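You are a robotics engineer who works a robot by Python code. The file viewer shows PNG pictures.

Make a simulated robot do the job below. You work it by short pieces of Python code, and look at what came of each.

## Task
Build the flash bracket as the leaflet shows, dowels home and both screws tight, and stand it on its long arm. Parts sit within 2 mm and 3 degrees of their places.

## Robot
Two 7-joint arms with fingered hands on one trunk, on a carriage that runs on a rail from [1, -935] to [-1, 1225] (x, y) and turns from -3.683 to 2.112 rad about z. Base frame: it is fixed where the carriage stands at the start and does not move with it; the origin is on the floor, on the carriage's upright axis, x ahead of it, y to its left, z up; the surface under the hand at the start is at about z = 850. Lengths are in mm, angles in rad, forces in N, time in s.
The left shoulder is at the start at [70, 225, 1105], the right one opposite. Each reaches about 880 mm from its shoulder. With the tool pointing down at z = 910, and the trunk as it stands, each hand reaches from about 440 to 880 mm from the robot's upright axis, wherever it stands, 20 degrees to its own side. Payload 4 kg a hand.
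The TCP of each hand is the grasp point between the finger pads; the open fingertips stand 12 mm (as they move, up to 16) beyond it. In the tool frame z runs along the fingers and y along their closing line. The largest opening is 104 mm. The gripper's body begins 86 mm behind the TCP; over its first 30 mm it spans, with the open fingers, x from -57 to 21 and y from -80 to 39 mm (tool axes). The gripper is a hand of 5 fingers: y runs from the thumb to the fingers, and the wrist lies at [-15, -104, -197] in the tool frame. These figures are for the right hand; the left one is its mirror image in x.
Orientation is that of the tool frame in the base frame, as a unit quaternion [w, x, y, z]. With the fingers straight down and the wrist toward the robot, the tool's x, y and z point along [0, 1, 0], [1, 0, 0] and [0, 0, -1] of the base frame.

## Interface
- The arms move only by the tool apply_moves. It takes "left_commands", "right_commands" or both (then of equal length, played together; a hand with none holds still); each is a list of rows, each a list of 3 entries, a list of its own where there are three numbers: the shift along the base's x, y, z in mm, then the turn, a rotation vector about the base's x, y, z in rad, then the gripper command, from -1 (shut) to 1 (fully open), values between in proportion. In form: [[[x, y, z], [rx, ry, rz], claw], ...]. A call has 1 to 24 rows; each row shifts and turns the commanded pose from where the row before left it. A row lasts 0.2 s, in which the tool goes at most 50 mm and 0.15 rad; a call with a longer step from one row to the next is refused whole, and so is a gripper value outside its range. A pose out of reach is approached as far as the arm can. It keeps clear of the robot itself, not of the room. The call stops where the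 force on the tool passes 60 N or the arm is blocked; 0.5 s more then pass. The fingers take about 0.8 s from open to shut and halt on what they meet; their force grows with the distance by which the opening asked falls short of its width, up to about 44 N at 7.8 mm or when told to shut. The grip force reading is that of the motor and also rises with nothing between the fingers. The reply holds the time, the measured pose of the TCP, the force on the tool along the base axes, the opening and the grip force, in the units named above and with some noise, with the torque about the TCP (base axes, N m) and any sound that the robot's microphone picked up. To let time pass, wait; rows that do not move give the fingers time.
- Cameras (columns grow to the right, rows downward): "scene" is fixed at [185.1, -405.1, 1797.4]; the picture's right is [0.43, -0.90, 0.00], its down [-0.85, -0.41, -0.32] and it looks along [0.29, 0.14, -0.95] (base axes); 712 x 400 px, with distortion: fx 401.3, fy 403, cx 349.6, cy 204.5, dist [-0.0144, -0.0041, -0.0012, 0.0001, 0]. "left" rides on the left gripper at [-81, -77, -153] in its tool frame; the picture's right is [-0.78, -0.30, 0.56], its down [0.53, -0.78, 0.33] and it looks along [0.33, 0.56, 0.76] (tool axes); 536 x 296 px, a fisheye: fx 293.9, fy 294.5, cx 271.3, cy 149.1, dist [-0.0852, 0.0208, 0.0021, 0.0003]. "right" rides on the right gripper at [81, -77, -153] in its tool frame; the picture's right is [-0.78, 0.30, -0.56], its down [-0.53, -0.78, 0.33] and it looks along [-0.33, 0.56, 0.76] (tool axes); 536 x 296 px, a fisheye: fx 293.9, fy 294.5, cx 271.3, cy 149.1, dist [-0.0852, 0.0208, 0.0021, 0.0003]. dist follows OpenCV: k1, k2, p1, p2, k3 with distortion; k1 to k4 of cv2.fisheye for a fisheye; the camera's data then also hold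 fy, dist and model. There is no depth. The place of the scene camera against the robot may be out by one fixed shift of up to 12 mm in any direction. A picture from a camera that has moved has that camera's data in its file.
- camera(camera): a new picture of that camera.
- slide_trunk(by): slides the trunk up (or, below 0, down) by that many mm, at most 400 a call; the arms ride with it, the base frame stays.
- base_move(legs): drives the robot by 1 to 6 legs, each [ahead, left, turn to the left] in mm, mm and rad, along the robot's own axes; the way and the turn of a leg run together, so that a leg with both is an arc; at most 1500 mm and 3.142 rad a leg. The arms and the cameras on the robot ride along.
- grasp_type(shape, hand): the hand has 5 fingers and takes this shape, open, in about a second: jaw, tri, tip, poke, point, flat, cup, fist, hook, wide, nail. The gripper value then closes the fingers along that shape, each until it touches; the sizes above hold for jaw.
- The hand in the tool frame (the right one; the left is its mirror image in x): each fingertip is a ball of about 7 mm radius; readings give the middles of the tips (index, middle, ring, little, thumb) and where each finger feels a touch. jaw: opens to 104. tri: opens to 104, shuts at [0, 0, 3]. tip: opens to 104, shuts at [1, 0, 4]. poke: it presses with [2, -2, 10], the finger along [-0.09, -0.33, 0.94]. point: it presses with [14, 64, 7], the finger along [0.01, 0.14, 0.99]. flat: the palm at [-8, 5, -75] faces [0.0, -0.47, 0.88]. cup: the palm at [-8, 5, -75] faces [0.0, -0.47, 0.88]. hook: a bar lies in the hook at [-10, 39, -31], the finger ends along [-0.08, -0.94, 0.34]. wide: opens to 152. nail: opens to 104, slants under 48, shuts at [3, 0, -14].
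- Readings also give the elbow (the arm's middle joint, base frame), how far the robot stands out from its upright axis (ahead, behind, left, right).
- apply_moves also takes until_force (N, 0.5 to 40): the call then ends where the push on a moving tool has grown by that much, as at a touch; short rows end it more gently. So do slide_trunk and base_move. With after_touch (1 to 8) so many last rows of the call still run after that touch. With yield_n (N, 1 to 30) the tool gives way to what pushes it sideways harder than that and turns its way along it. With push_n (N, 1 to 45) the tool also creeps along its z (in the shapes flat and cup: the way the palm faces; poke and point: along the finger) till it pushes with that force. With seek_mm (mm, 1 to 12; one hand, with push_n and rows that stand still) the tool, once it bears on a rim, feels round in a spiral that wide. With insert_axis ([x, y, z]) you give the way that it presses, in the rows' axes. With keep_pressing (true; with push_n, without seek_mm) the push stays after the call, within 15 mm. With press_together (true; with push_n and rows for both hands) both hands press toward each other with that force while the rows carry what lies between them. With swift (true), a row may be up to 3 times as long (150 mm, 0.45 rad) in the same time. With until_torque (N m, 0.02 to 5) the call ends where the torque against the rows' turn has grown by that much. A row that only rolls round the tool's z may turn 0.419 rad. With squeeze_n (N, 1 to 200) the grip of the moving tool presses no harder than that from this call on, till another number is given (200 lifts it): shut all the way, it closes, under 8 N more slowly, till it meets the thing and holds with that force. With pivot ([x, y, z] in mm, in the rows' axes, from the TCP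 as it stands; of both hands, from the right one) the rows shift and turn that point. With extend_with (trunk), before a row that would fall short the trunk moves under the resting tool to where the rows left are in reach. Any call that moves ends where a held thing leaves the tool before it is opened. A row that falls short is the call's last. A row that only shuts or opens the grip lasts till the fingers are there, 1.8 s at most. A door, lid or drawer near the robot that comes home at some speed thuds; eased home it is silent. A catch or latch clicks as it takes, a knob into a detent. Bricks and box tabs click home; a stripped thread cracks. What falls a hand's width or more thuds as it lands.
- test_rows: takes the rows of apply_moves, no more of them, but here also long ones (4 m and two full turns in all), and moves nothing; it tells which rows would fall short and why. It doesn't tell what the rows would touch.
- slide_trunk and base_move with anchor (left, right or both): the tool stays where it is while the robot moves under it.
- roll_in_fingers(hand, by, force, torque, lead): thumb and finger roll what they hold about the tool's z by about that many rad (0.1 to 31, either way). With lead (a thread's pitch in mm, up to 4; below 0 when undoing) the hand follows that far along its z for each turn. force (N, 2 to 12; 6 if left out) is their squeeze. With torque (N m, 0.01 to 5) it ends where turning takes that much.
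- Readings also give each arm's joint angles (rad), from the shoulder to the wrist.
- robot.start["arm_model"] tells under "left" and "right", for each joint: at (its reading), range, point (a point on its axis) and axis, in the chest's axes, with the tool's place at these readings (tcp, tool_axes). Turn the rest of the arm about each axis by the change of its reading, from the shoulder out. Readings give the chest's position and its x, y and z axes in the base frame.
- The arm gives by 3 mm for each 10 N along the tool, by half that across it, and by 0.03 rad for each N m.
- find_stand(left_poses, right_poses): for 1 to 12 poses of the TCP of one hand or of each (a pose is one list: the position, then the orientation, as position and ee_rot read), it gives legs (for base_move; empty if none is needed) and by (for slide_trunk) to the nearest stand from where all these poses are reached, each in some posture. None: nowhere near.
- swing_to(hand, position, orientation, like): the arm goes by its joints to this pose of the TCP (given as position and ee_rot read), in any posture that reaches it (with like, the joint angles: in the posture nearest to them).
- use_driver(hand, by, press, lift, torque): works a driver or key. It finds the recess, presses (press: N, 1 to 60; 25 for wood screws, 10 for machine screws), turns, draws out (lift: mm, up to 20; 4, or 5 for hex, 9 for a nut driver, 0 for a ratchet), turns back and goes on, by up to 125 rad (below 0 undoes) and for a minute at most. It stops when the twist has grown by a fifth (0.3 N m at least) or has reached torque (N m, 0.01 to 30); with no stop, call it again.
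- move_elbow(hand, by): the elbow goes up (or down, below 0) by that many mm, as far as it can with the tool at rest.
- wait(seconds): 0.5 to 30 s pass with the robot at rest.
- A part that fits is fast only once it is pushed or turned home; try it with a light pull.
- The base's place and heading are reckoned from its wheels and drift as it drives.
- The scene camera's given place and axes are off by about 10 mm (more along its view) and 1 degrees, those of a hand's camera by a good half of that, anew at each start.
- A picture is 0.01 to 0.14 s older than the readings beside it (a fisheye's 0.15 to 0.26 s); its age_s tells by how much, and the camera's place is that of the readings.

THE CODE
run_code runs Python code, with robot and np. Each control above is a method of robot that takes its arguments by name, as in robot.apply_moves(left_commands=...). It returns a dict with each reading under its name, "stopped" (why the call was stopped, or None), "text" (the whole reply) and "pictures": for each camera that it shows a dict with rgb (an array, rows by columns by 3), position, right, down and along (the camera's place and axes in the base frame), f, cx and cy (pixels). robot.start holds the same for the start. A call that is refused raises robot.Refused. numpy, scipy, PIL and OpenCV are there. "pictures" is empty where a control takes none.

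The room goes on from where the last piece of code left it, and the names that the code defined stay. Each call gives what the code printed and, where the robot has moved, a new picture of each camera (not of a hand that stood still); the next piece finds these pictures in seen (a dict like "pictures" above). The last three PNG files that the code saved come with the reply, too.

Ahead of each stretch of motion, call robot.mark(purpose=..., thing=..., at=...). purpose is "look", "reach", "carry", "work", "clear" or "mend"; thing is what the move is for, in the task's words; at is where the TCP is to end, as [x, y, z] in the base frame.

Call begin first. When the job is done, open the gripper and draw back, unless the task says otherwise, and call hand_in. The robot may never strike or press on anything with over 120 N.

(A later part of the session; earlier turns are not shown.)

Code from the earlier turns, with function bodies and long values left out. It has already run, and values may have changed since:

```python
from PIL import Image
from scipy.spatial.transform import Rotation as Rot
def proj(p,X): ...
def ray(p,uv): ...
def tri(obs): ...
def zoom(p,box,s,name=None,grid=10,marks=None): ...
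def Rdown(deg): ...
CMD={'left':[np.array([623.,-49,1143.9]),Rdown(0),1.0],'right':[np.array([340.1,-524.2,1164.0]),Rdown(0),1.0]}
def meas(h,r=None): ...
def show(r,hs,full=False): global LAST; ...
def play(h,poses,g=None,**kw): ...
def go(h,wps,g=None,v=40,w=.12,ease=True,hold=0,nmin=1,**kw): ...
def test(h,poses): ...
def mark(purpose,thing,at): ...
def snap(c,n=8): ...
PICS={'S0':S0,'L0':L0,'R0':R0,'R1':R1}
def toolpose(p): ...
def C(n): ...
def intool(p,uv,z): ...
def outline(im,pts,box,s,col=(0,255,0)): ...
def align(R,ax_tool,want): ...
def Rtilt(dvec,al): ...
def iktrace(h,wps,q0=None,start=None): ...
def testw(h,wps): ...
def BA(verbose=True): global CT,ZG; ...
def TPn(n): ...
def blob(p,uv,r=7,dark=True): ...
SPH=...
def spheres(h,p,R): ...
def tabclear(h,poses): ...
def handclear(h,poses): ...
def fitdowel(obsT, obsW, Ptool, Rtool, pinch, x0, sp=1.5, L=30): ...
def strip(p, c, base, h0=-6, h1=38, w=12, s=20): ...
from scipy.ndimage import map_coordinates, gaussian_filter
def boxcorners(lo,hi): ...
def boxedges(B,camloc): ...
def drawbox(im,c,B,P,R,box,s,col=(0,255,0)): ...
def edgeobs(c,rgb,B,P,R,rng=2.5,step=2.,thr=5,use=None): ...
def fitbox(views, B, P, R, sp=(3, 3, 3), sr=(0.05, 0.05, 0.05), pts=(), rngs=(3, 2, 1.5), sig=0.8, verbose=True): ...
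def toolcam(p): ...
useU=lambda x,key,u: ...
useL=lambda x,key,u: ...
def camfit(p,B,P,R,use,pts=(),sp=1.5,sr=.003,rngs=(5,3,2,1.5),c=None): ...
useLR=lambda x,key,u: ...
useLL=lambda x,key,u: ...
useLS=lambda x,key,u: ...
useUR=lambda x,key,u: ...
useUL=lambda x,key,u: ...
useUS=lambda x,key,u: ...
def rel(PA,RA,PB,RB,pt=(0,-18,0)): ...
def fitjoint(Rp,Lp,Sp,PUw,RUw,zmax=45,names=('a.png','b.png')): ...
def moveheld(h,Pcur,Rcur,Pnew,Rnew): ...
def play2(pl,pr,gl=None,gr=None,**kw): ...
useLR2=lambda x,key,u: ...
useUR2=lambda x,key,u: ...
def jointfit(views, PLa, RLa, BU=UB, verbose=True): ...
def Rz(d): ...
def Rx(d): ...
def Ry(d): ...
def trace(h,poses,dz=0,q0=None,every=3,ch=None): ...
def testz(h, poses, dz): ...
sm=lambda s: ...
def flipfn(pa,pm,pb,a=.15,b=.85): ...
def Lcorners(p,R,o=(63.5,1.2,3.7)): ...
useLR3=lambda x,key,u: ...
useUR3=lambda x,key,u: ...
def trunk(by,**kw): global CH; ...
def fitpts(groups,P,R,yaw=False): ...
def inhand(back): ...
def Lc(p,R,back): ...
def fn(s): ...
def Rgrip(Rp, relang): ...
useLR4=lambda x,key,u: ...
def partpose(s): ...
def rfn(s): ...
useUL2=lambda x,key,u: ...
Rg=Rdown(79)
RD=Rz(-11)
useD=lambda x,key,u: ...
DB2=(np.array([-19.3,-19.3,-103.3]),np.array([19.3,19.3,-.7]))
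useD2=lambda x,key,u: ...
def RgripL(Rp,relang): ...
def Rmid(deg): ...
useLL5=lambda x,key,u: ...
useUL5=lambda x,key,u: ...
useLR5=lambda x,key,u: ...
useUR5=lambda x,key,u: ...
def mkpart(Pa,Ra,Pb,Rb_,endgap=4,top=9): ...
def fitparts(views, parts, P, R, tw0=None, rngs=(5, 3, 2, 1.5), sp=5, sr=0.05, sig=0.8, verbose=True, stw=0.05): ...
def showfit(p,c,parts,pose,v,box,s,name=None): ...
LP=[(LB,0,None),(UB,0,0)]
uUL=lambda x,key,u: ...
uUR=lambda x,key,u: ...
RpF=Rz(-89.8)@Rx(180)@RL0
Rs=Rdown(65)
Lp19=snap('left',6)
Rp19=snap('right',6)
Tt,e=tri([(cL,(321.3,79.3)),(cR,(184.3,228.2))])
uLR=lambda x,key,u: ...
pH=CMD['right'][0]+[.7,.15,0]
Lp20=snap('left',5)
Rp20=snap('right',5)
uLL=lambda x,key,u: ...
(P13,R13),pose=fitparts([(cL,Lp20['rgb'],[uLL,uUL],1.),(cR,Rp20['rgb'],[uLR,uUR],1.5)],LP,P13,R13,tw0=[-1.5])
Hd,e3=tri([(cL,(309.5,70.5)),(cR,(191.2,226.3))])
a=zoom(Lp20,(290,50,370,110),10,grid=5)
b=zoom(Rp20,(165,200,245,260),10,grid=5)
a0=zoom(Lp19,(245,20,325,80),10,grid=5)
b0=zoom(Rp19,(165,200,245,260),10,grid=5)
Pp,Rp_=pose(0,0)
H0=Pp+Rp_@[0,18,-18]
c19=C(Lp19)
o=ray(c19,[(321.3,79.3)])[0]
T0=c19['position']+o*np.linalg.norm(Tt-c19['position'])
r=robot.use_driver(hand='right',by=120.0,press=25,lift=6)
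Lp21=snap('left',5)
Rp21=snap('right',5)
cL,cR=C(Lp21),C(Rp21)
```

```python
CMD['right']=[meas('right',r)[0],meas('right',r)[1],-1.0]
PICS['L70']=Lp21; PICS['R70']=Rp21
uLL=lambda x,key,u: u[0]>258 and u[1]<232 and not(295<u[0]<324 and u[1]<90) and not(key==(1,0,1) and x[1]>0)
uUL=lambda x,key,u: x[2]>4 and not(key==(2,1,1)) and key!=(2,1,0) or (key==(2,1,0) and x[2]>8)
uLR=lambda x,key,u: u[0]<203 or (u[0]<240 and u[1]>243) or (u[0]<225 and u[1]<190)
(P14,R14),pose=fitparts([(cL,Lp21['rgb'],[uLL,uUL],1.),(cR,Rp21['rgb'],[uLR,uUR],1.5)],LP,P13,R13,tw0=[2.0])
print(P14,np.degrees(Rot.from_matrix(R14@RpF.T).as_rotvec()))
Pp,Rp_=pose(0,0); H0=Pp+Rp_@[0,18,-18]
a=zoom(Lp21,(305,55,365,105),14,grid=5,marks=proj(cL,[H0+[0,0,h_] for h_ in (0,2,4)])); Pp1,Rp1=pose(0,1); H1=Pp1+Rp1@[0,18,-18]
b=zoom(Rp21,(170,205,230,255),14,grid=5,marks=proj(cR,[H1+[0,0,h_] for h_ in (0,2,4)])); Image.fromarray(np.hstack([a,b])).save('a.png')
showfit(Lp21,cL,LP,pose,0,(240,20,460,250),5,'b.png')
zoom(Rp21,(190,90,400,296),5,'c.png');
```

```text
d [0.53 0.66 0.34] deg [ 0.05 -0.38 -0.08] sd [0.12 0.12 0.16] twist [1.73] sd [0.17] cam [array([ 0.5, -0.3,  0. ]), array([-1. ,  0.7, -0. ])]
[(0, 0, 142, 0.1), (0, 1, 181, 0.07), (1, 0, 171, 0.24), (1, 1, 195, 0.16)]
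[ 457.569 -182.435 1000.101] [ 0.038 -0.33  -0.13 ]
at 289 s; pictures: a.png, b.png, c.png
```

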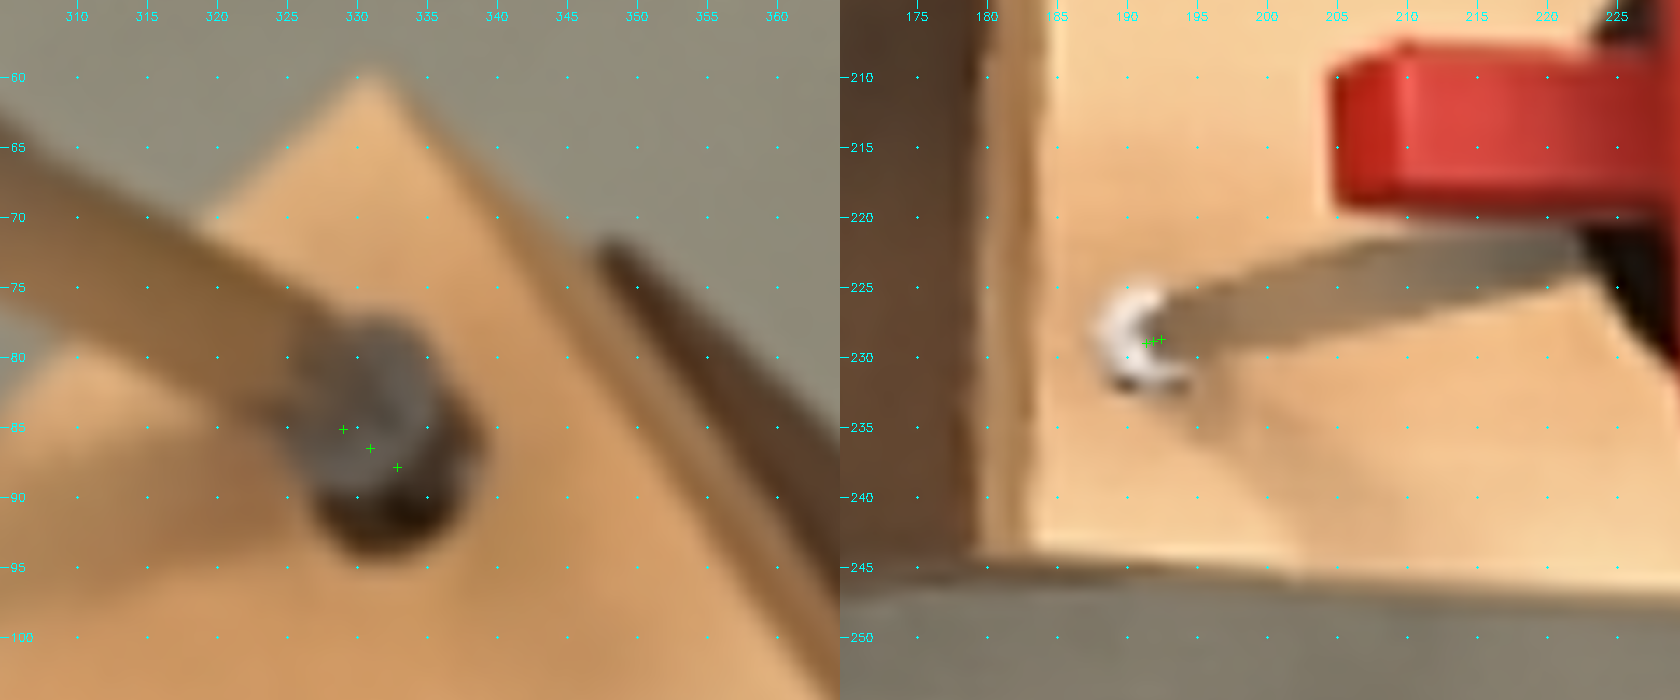

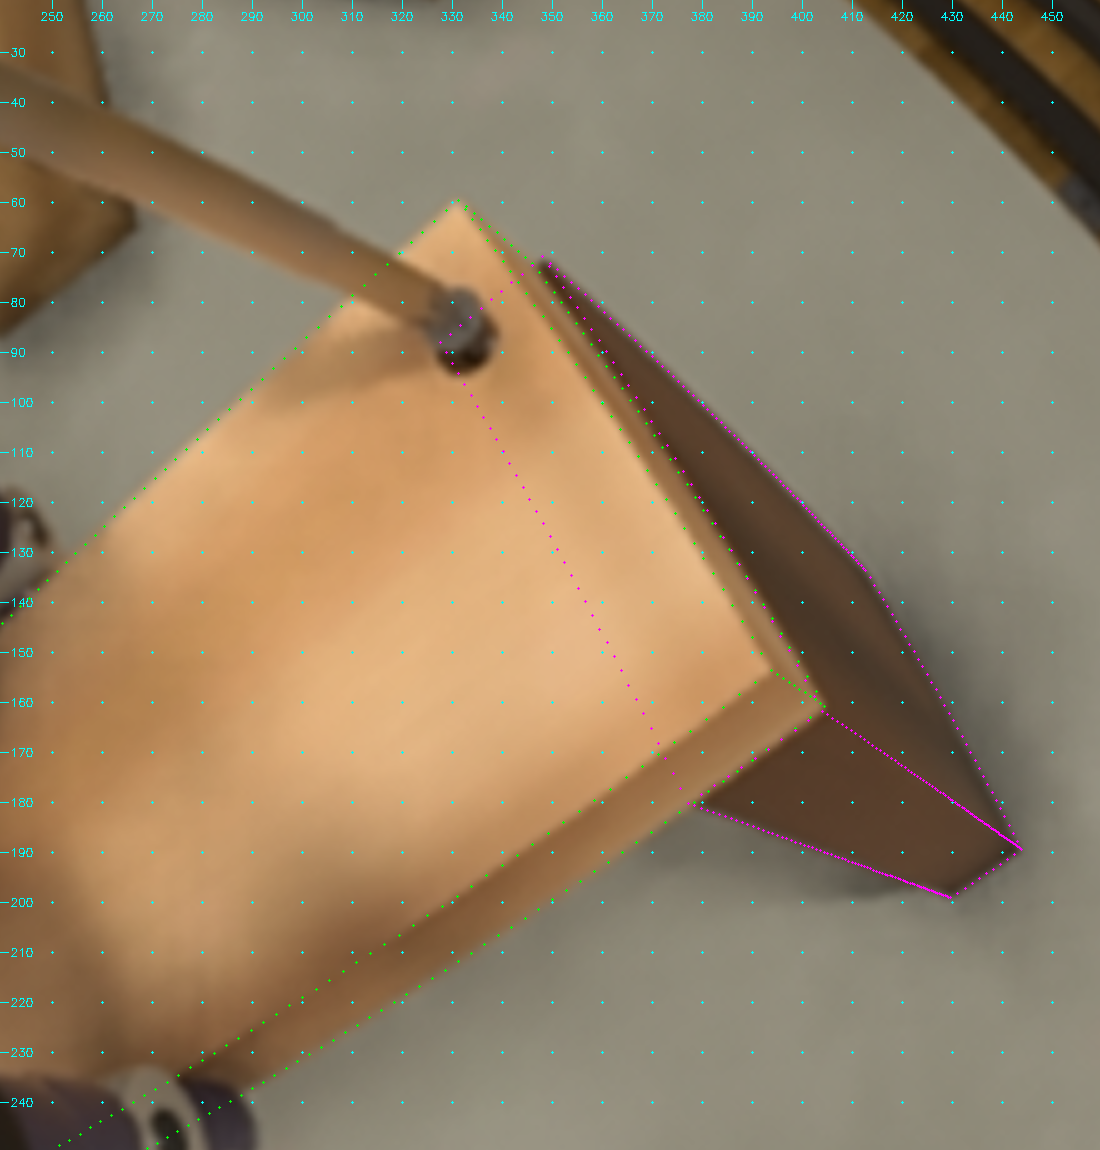

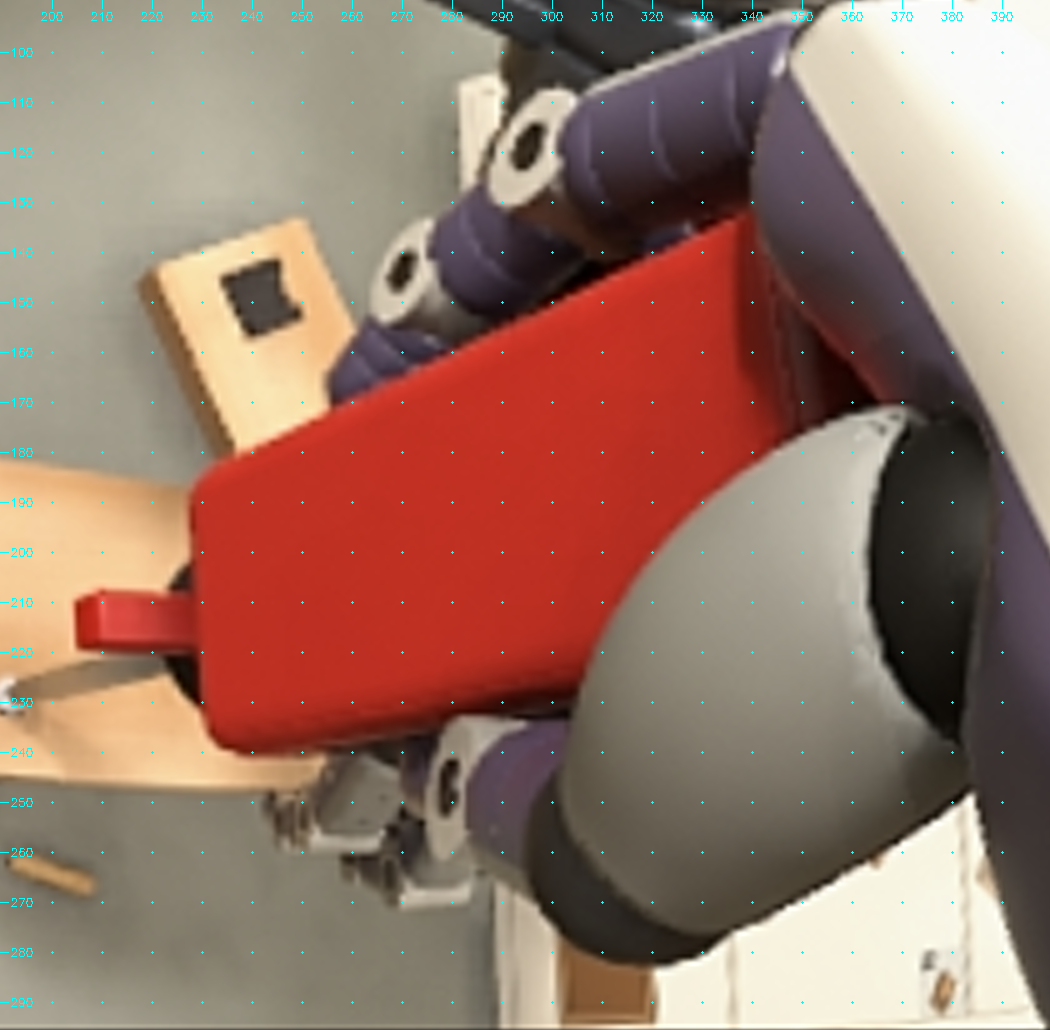

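```python
Pt,Rt=toolpose(Rp21)
HEAD=H1+[-1.1,0,3.8]
Rd0=Rt@Rot.from_rotvec([0,0,np.radians(-25)]).as_matrix()@Rg.T@RD
Rd0=Ry(4.5)@Rd0; Pd0=HEAD+Rd0@[0,0,215.]
useD3=lambda x,key,u: u[0]<300 and u[1]<243 and (key in ((2,0,1),(1,0,0)) or (key==(2,0,0) and u[0]<268))
# shaft in the left picture: centre line by its two edges
def shaftline(p,u0,u1,w=9,n=10):
    u0,u1=np.array(u0,float),np.array(u1,float); d=(u1-u0)/np.linalg.norm(u1-u0); nv=np.array([-d[1],d[0]]); out=[]
    img=[gaussian_filter(p['rgb'][...,k].astype(float),.5) for k in range(3)]
    for t in np.linspace(0,1,n):
        u=u0+t*(u1-u0); ss=np.arange(-w,w,.1); pr=lambda o:np.stack([map_coordinates(i,[(u[1]+(ss+o)*nv[1]),(u[0]+(ss+o)*nv[0])],order=1) for i in img],1)
        g=np.linalg.norm(pr(.6)-pr(-.6),axis=1); a=np.argmax(g*(ss<-1.2)); b=np.argmax(g*(ss>1.2)); out.append((u+nv*(ss[a]+ss[b])/2,ss[b]-ss[a]))
    return out
sl_=shaftline(Lp21,(272,57),(312,75),w=10); print([(u.round(1),round(w,1)) for u,w in sl_])
Pd,Rd=fitbox([(cR,Rp21['rgb'],useD3)],DB2,Pd0,Rd0,sp=(5,5,1.5),sr=(.1,.1,.2),pts=[(cR,(0,0,-215),(191.3,228.3),.3),(cL,(0,0,-215),proj(cL,HEAD)[0],.3)],rngs=(6,4,3,2))
print('axis',Rd[:,2],'lean deg',np.degrees(Rd[:2,2]),'in tool',Rt.T@-Rd[:,2],'top',(Pd-Pt)@Rt,'tip',(Pd+Rd@[0,0,-215]-Pt)@Rt,'roll',np.degrees(Rot.from_matrix((Rt.T@Rd)@(Rg.T@RD).T).as_rotvec()))
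box=(180,90,400,296); im=zoom(Rp21,box,5); drawbox(im,cR,DB2,Pd,Rd,box,5); Image.fromarray(im).save('a.png')
zoom(Lp21,(150,0,360,110),7,'b.png',marks=proj(cL,Pd+np.array([[0,0,-z] for z in range(130,216,5)])@Rd.T));
```

```text
[(array([272.9,  55. ]), np.float64(14.4)), (array([277.6,  56.5]), np.float64(13.2)), (array([282. ,  58.5]), np.float64(13.2)), (array([286.4,  60.6]), np.float64(13.1)), (array([290.7,  62.9]), np.float64(12.4)), (array([295.1,  65. ]), np.float64(12.1)), (array([299.4,  67.3]), np.float64(12.6)), (array([303.9,  69.2]), np.float64(11.7)), (array([308.2,  71.6]), np.float64(10.9)), (array([312.5,  73.9]), np.float64(11.1))]
fit d [0.38 5.34 0.29] deg [-0.9   0.21  4.08] sd [0.44 0.45 0.41 0.13 0.14 0.78] [(69, 0.21)]
axis [0.107 0.031 0.994] lean deg [6.146 1.78 ] in tool [ 0.065 -0.053  0.996] top [-13.242   7.427 -66.398] tip [  0.714  -4.06  147.841] roll [  2.055   4.42  -29.036]
at 289 s; pictures: a.png, b.png
```

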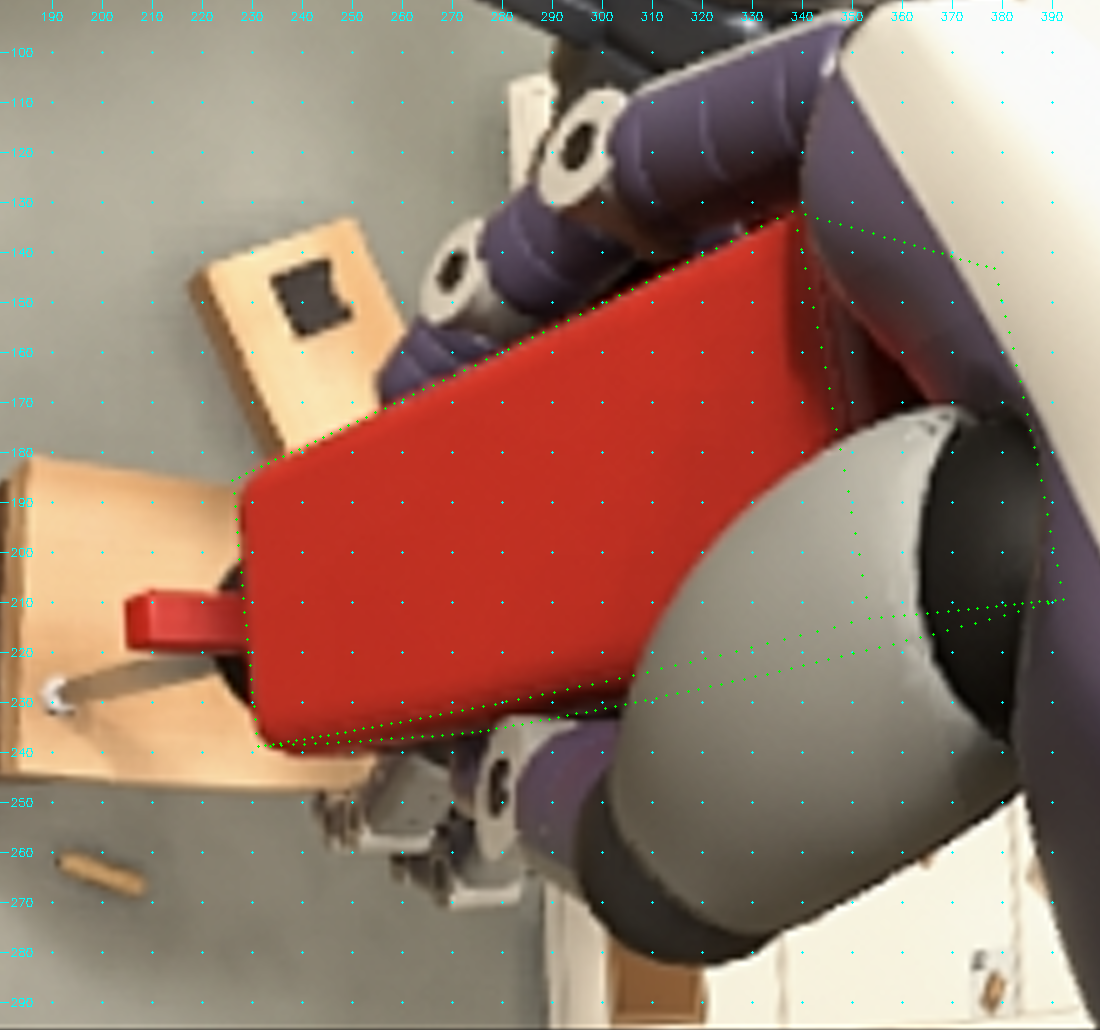

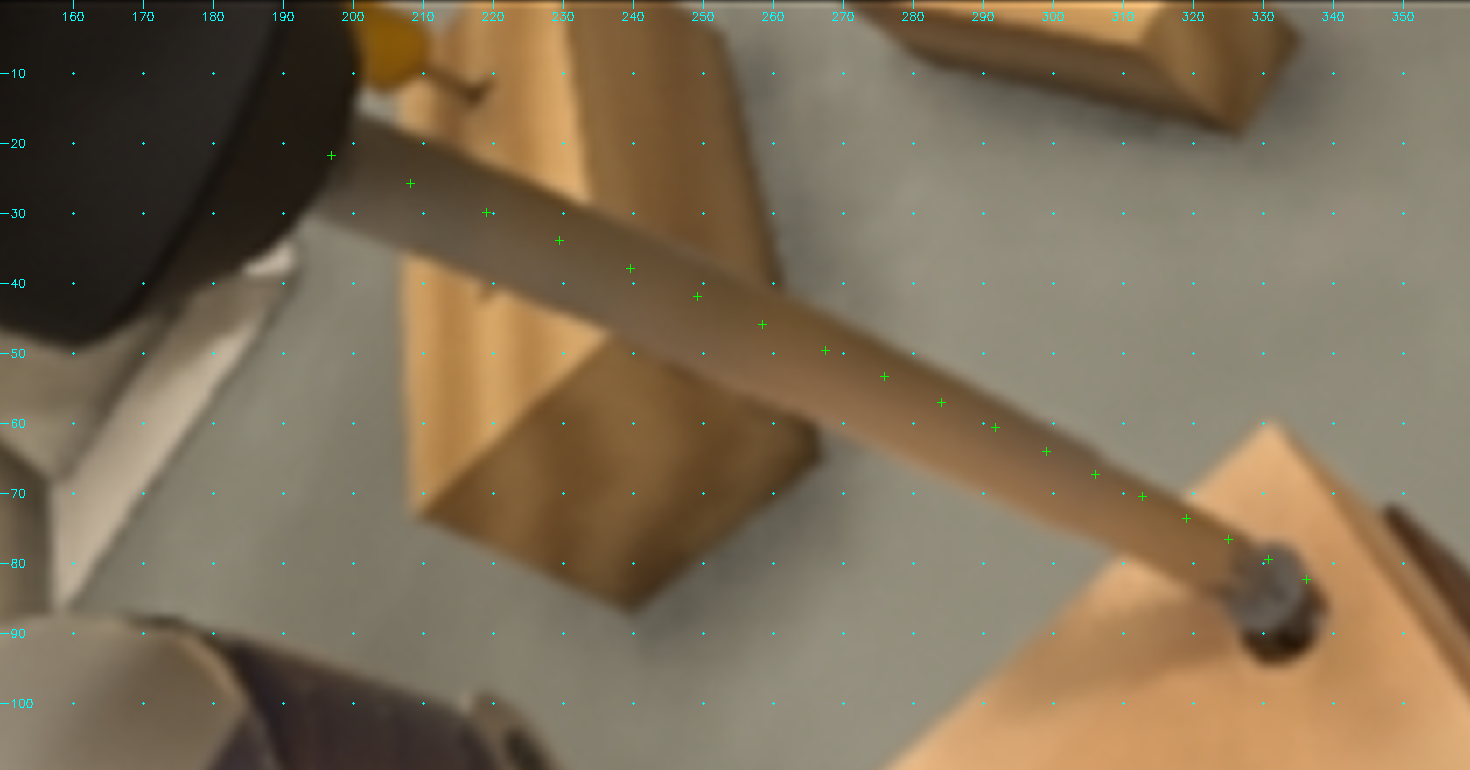

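```python
pr0,Rr0=CMD['right'][:2]
az=np.degrees(np.arctan2(Rr0[1,1],Rr0[0,1])); Rv=Rdown(az); print(az)
gc=Pt+Rt@np.array([-8.6,3.7,3.]); tipw=Pd+Rd@[0,0,-215]; sh=(tipw-gc)*[1,1,0]; print(sh)
pr1=pr0+sh*.9+[0,0,-.3]
mark('mend','driver stood plumb on the first screw',pr1)
r=go('right',[(pr1,Rv)],v=2.5,w=.02,ease=False,hold=2,until_force=7)
print(r['left_force'])
Lp22=snap('left',4); Rp22=snap('right',4); cL,cR=C(Lp22),C(Rp22); Pt,Rt=toolpose(Rp22)
zoom(Lp22,(150,0,380,120),6,'b.png',marks=proj(cL,[H0+[-1.1,0,z] for z in range(4,90,5)])); zoom(Rp22,(160,90,400,296),5,'a.png',marks=proj(cR,[H1+[-1.1,0,z] for z in range(4,90,10)]));
```

```text
66.6955031874422
[-15.479  -4.557  -0.   ]
t 290.3 stopped: None ["right joints allow a turn about the tool's z of: [3.316, -3.142]"]
  right [ 448.1 -198.3 1170.5] d [0.4 0.3 0.2] drot [ 0.6  -0.48  0.12] F [0.6, 3.0, -1.4] T [0.35, -0.11, 0.06] w 27.7 gf 44.1
    q [1.328, 0.668, -0.901, 2.068, 1.529, -1.468, 0.161] elb [341.5, -562.8, 1197.3] {'right_mean force': [0.68, 2.74, -1.51], 'right_fingertips': [[6.8, 20.5, 3.2], [-10.8, 29.7, 5.1], [-30.2, 19.4, 0.1], [-43.2, 21.5, -11.6], [-19.5, -20.9, -1.3]], 'right_touch': [[5.7, 17.8, 2.7], [-12.0, 26.4, 5.0], [-26.5, 17.8, 0.3], None, [-18.4, -16.5, -1.2]]}
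[-1.0, -1.8, -1.9]
at 290 s; pictures: scene, right, b.png, a.png
```

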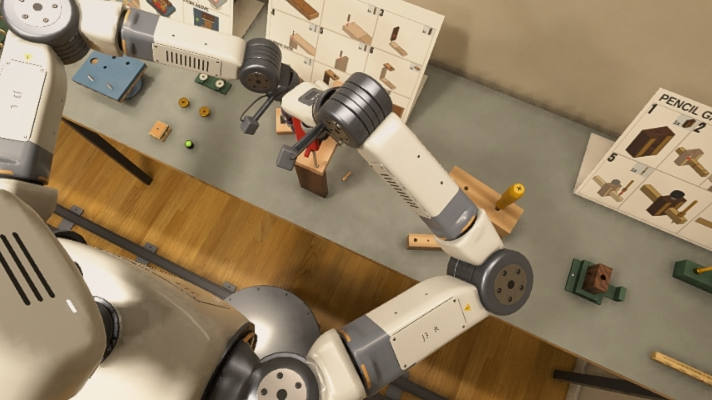

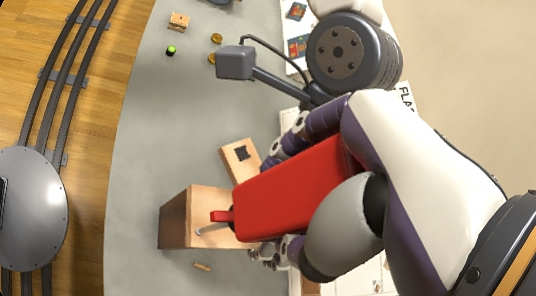

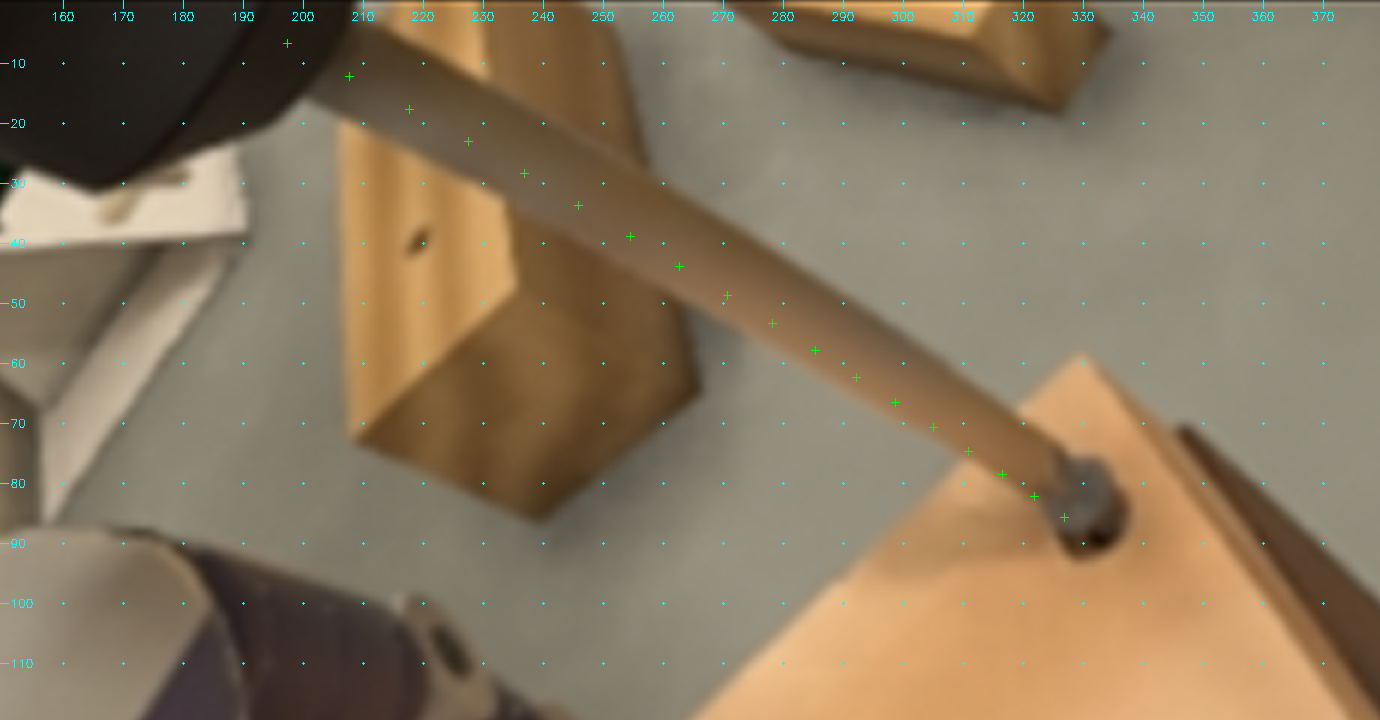

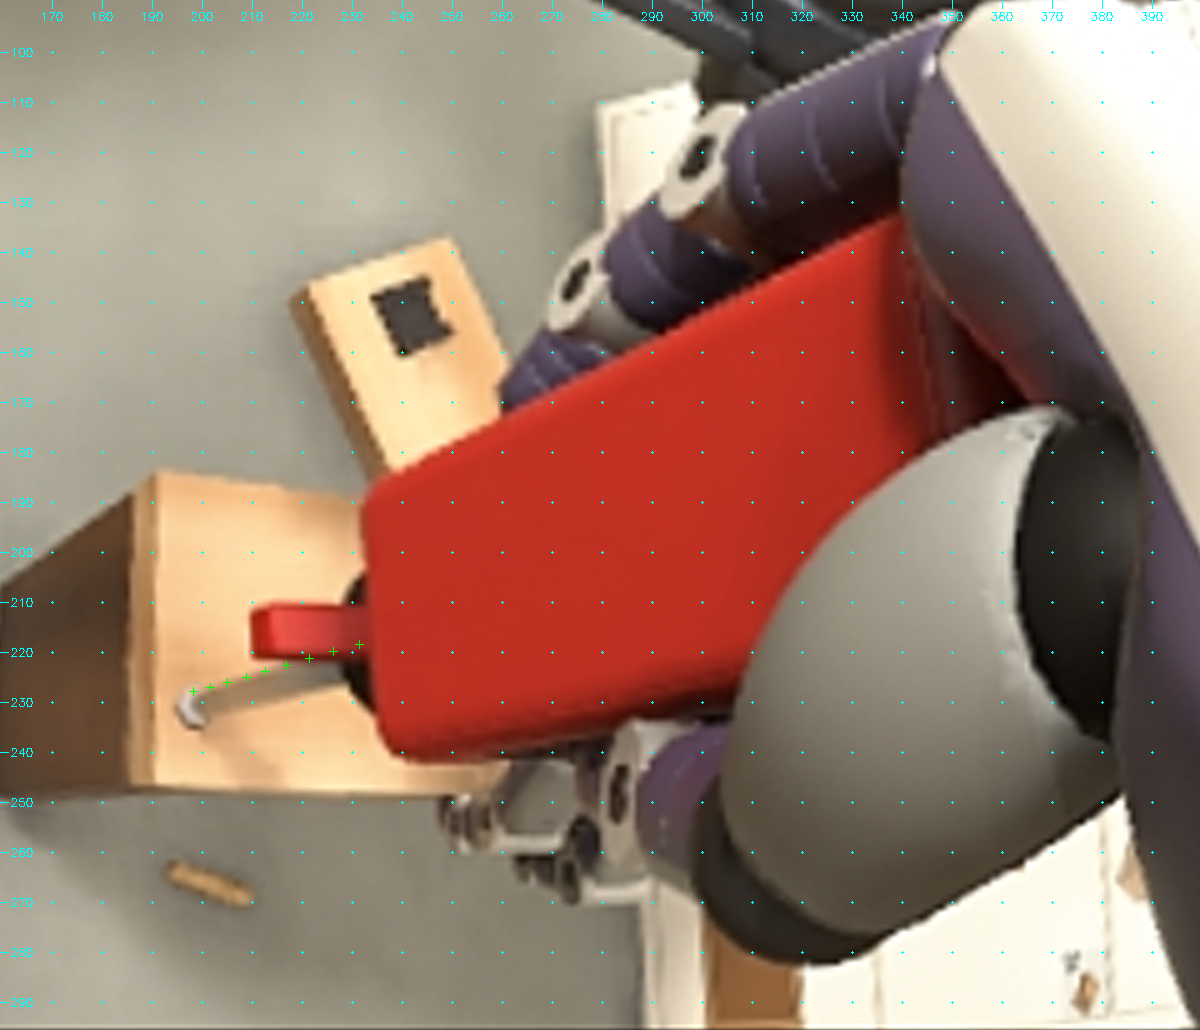

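```python
pr1=CMD['right'][0]+[.4,2.2,0]
mark('work','first screw driven tight',pr1-[0,0,5])
r=play('right',[(pr1,Rv)]+[(pr1-[0,0,1.3*k],Rv) for k in range(1,15)],until_force=30)
print(r['left_force'],r['left_ft_torque'])
Lp23=snap('left',2); Rp23=snap('right',2); cL,cR=C(Lp23),C(Rp23)
r2=robot.wait(seconds=0.5); show(r2,['right','left'])
a=zoom(Lp22,(300,50,370,105),11,grid=5); b=zoom(Lp23,(300,50,370,105),11,grid=5); Image.fromarray(np.hstack([a,b])).save('b.png'); zoom(Rp23,(160,90,400,296),5,'a.png');
```

```text
t 294.2 stopped: stopped in row 15 (right hand): the force on the tool changed by as much as was asked; the commanded pose now lies on the row's line, as far along as the tool got ["right joints allow a turn about the tool's z of: [3.316, -3.142]", "stopped in row 15 (right hand): the force on the tool changed by as much as was asked; the commanded pose now lies on the row's line, as far along as the tool got"]
  right [ 449.4 -195.1 1167.7] d [ 1.3  1.3 15.6] drot [ 0.93 -1.71  1.85] F [0.1, 0.5, 3.8] T [0.02, 0.11, 0.24] w 26.3 gf 44.2
    q [1.316, 0.665, -0.899, 2.073, 1.52, -1.452, 0.129] elb [339.4, -565.3, 1198.0] {'right_fingertips': [[8.2, 18.4, 3.4], [-8.0, 29.2, 3.7], [-28.1, 20.5, -0.5], [-43.2, 21.5, -11.6], [-22.5, -21.2, -1.9]], 'right_touch': [[5.8, 14.4, 2.9], [-9.9, 25.9, 4.2], [-25.6, 18.0, 0.4], None, [-21.8, -17.3, -2.4]]}
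[0.5, -0.9, -4.1] [0.07, 0.01, -0.15]
t 295.1 stopped: None []
  right [ 449.1 -194.7 1167.5] d [ 1.   1.7 15.4] drot [ 0.93 -1.71  1.52] F [0.3, 0.0, 4.1] T [0.07, 0.06, 0.23] w 26.3 gf 44.4
    q [1.316, 0.665, -0.899, 2.073, 1.517, -1.45, 0.134] elb [339.4, -565.3, 1198.0] {'right_mean force': [-0.35, 0.63, 3.66], 'right_fingertips': [[8.2, 18.4, 3.4], [-8.0, 29.2, 3.7], [-28.1, 20.5, -0.5], [-43.2, 21.5, -11.6], [-23.2, -21.0, -1.4]], 'right_touch': [[6.5, 14.5, 2.9], [-11.5, 25.5, 3.7], [-25.9, 17.7, 0.3], None, [-21.3, -17.4, -2.0]]}
  left [ 537.6 -178.8 1012.1] d [ 1.1 -0.4  0.4] drot [ 0.1   0.27 -0.16] F [0.5, -0.9, -2.7] T [0.07, 0.05, -0.22] w 52.2 gf 44.1
    q [1.766, 0.396, -1.96, 1.653, 1.88, -0.604, -0.532] elb [385.0, 198.0, 1308.4] {'left_mean force': [0.21, -0.59, -3.4], 'left_fingertips': [[-5.8, 43.8, 4.0], [11.2, 42.8, 3.3], [27.0, 44.0, 0.0], [42.8, 38.2, -12.6], [-0.2, -35.1, 3.0]], 'left_touch': [[-6.3, 39.0, 3.4], [11.5, 39.0, 3.9], [26.7, 38.9, -0.4], None, [0.5, -31.1, 3.2]]}
at 295 s; pictures: scene, right, b.png, a.png
```

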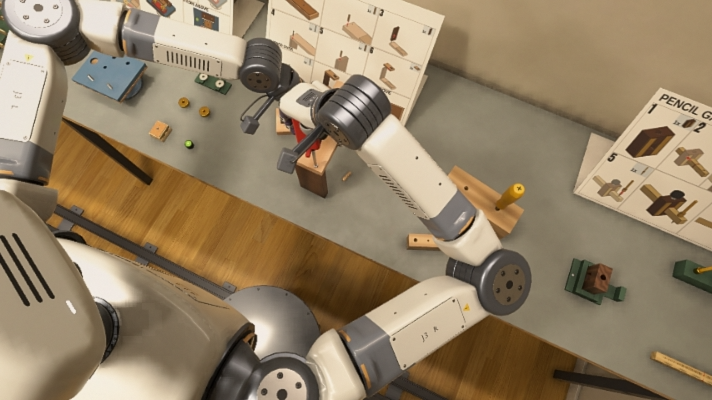

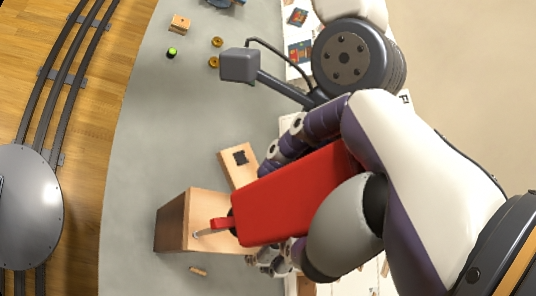

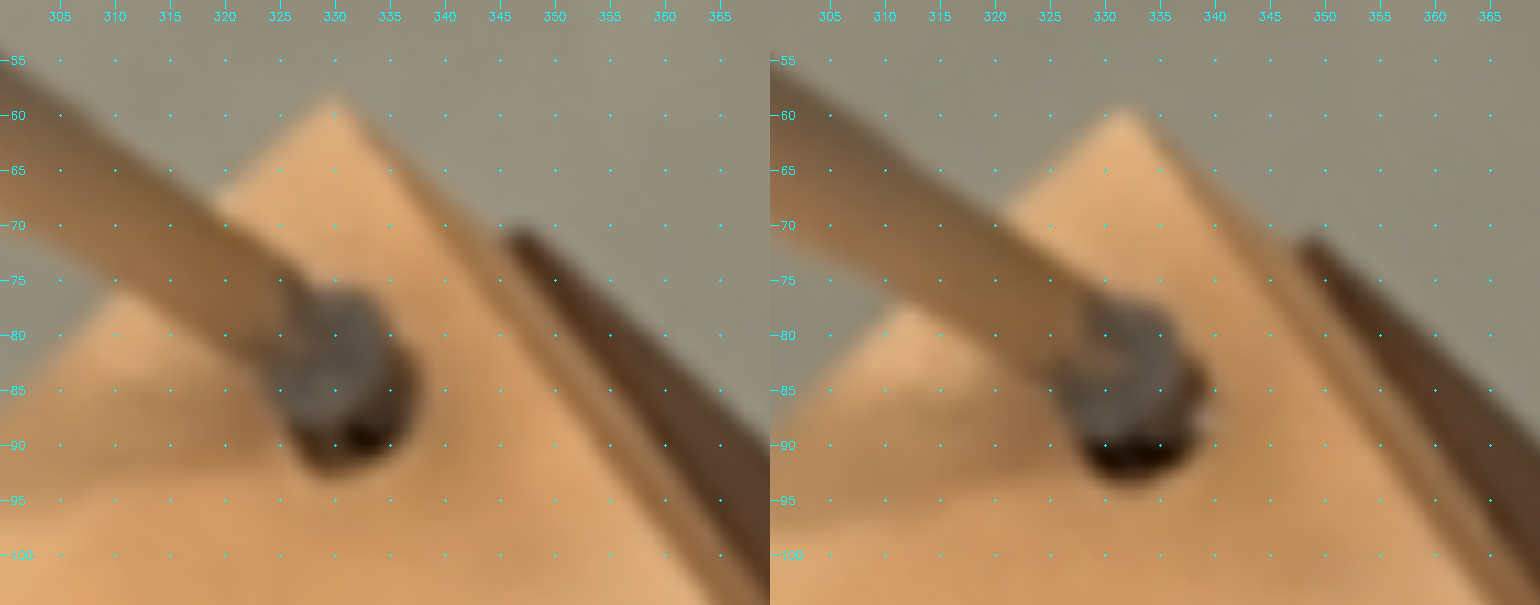

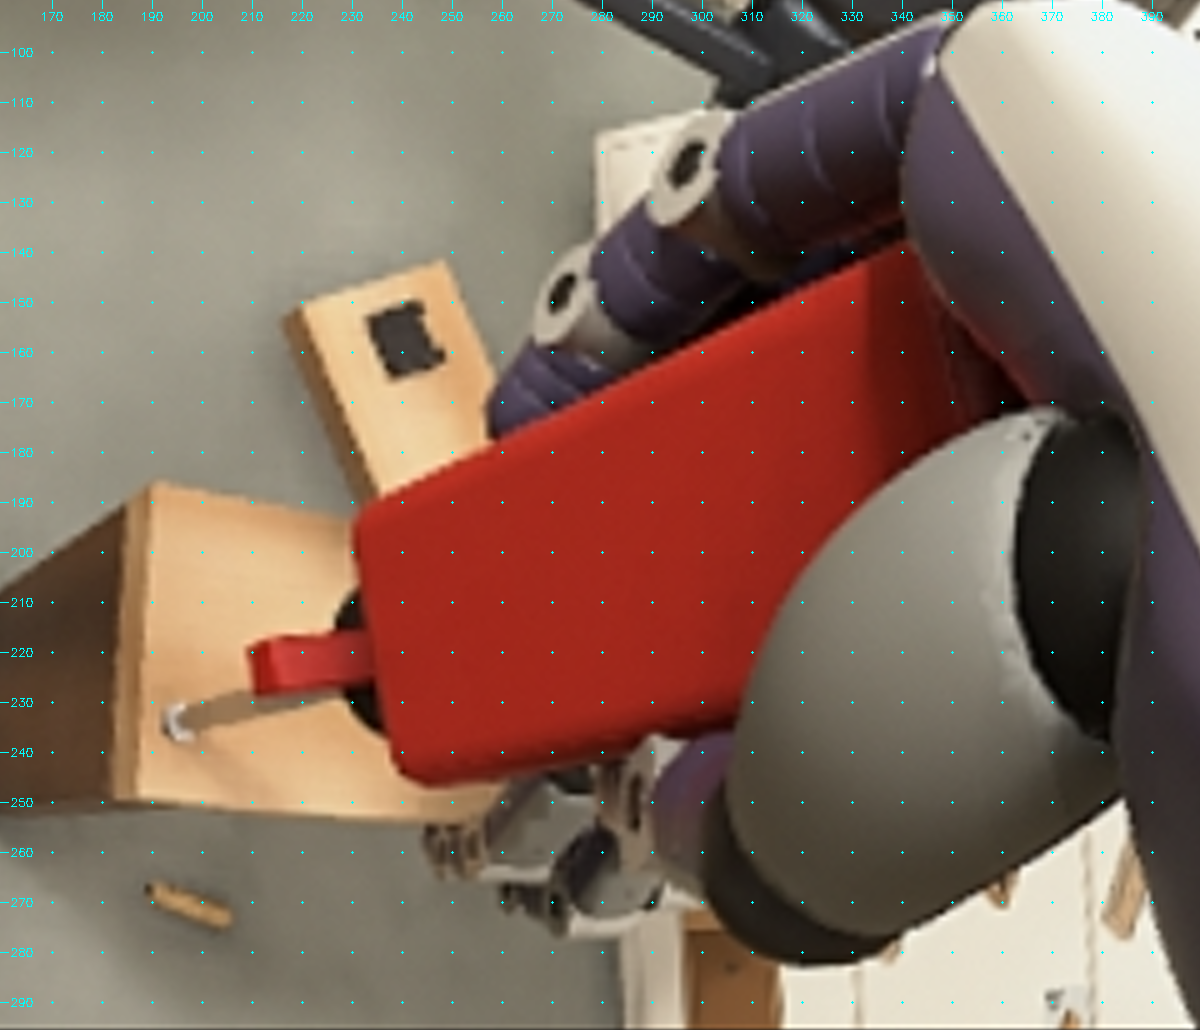

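```python
pm,Rm=meas('right',r2); CMD['right']=[pm-[0,0,3.0],Rm,-1.0]
a0=np.degrees(np.arctan2(Rm[1,1],Rm[0,1])); print(a0,np.degrees(Rot.from_matrix(Rm@Rdown(a0).T).as_rotvec()))
Pt,Rt=toolpose(Rp23)
print(intool(Rp23,[(195,234)],144))
tp=np.array(r2['right_touch'][0]),np.array(r2['right_touch'][1]),np.array(r2['right_touch'][4])
d=(tp[0]-tp[1])[:2]; ang=np.degrees(np.arctan2(d[1],d[0])); nrm=np.array([-d[1],d[0]])/np.linalg.norm(d); print('roll',ang,'centre',((tp[0]+tp[1])[:2]/2+np.array([2.4,0])-nrm*20.6),tp[2][:2]+nrm*20.6)
axw=pm+Rm@np.array([*intool(Rp23,[(195,234)],144)[0][:2],144.]); print(axw)
c0=((axw-pm)*[1,1,0])@Rm; print(c0)
def untw(s,total=36):
    R=Rdown(a0+total*s); c=c0+(np.array([-2,2.3,0])-c0)*min(1,s*total/34); c[2]=0
    return np.array([axw[0],axw[1],CMD['right'][0][2]])-R@c,R
ps=[untw(s) for s in np.linspace(0,1,9)[1:]]
print(handclear('right',ps)); test('right',ps)
print(SPH)
im=zoom(Lp23,(315,68,350,100),30,grid=5); Image.fromarray((255*(im/255.)**.55).astype(np.uint8)).save('a.png')
```

```text
68.22787106619266 [ 0.956 -1.701 -0.016]
[[ -4.322  -8.635 144.   ]]
roll -31.429565614838516 centre [-10.842   2.422] [-10.558   0.178]
[ 454.184 -201.919 1023.447]
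[-7.4   -4.816  0.03 ]
35
every row is in reach
right fingertips at the last pose, as now bent (base frame): [[441.0, -189.0, 1162.0], [454.0, -175.0, 1161.0], [477.0, -179.0, 1165.0], [490.0, -173.0, 1176.0], [482.0, -220.0, 1167.0]]
[[  81.  -77. -153.   32.]
 [  45.  -85. -165.   15.]
 [ -15. -104. -197.   55.]
 [ -15.  -71. -153.   40.]
 [ -17.  -35. -105.   40.]
 [   0.  -40.  -85.   22.]
 [  10.   25.  -65.   14.]
 [ -45.   20.  -70.   14.]]
at 295 s; pictures: scene, a.png
```

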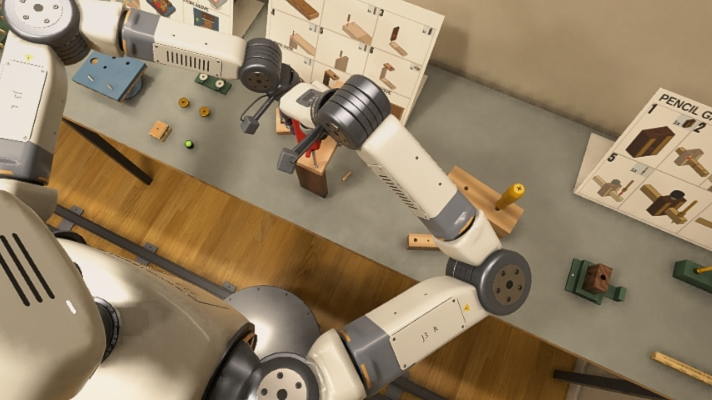

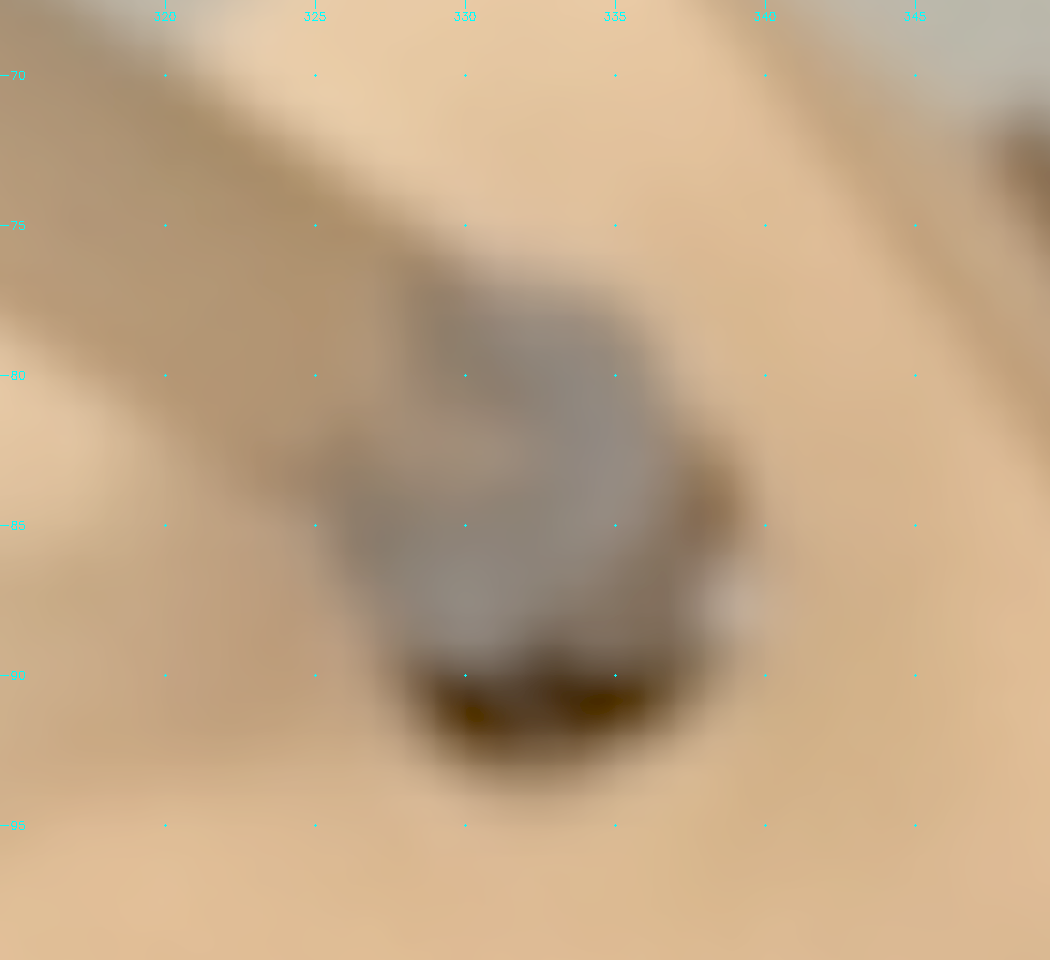

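```python
Etilt=Rot.from_matrix(Rm@Rdown(a0).T).as_rotvec(); z0=CMD['right'][0][2]
def untw(s,total=34):
    R=Rot.from_rotvec(Etilt*(1-s)).as_matrix()@Rdown(a0+total*s); c=c0+(np.array([-2,2.3,0])-c0)*min(1,s*total/34); c[2]=0
    p=np.array([axw[0],axw[1],z0])-Rdown(a0+total*s)@c
    return p,R
ps=[untw(s) for s in np.linspace(0,1,11)[1:]]
mark('mend','driver turned back in the fingers',ps[-1][0])
r=play('right',ps+[ps[-1]]*2,until_torque=0.65)
print(r['left_force'],r['left_ft_torque'])
Lp24=snap('left',4); Rp24=snap('right',4); cL,cR=C(Lp24),C(Rp24)
a=zoom(Lp23,(300,50,370,105),11,grid=5); b=zoom(Lp24,(300,50,370,105),11,grid=5); Image.fromarray(np.hstack([a,b])).save('b.png'); zoom(Rp24,(140,90,400,296),5,'a.png');
```

```text
t 297.9 stopped: None ["right joints allow a turn about the tool's z of: [4.014, -2.443]"]
  right [ 450.3 -202.9 1166.3] d [-2.4  1.7  1.8] drot [ 0.77  0.31 -0.41] F [-1.1, 2.8, 1.5] T [0.36, 0.18, -0.03] w 26.6 gf 43.8
    q [1.293, 0.572, -0.857, 1.82, 1.838, -1.607, -0.525] elb [356.6, -535.2, 1188.6] {'right_mean force': [-0.91, 2.67, 2.6], 'right_fingertips': [[9.5, 17.2, 1.9], [-6.9, 29.3, 4.0], [-27.6, 20.7, -0.1], [-43.2, 21.5, -11.6], [-25.2, -19.5, -3.3]], 'right_touch': [[7.3, 12.6, 1.8], [-8.6, 25.8, 4.2], [-24.6, 17.7, 0.1], None, [-22.9, -16.3, -2.7]]}
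[1.0, -2.4, -2.7] [0.21, 0.02, 0.2]
at 298 s; pictures: scene, right, b.png, a.png
```

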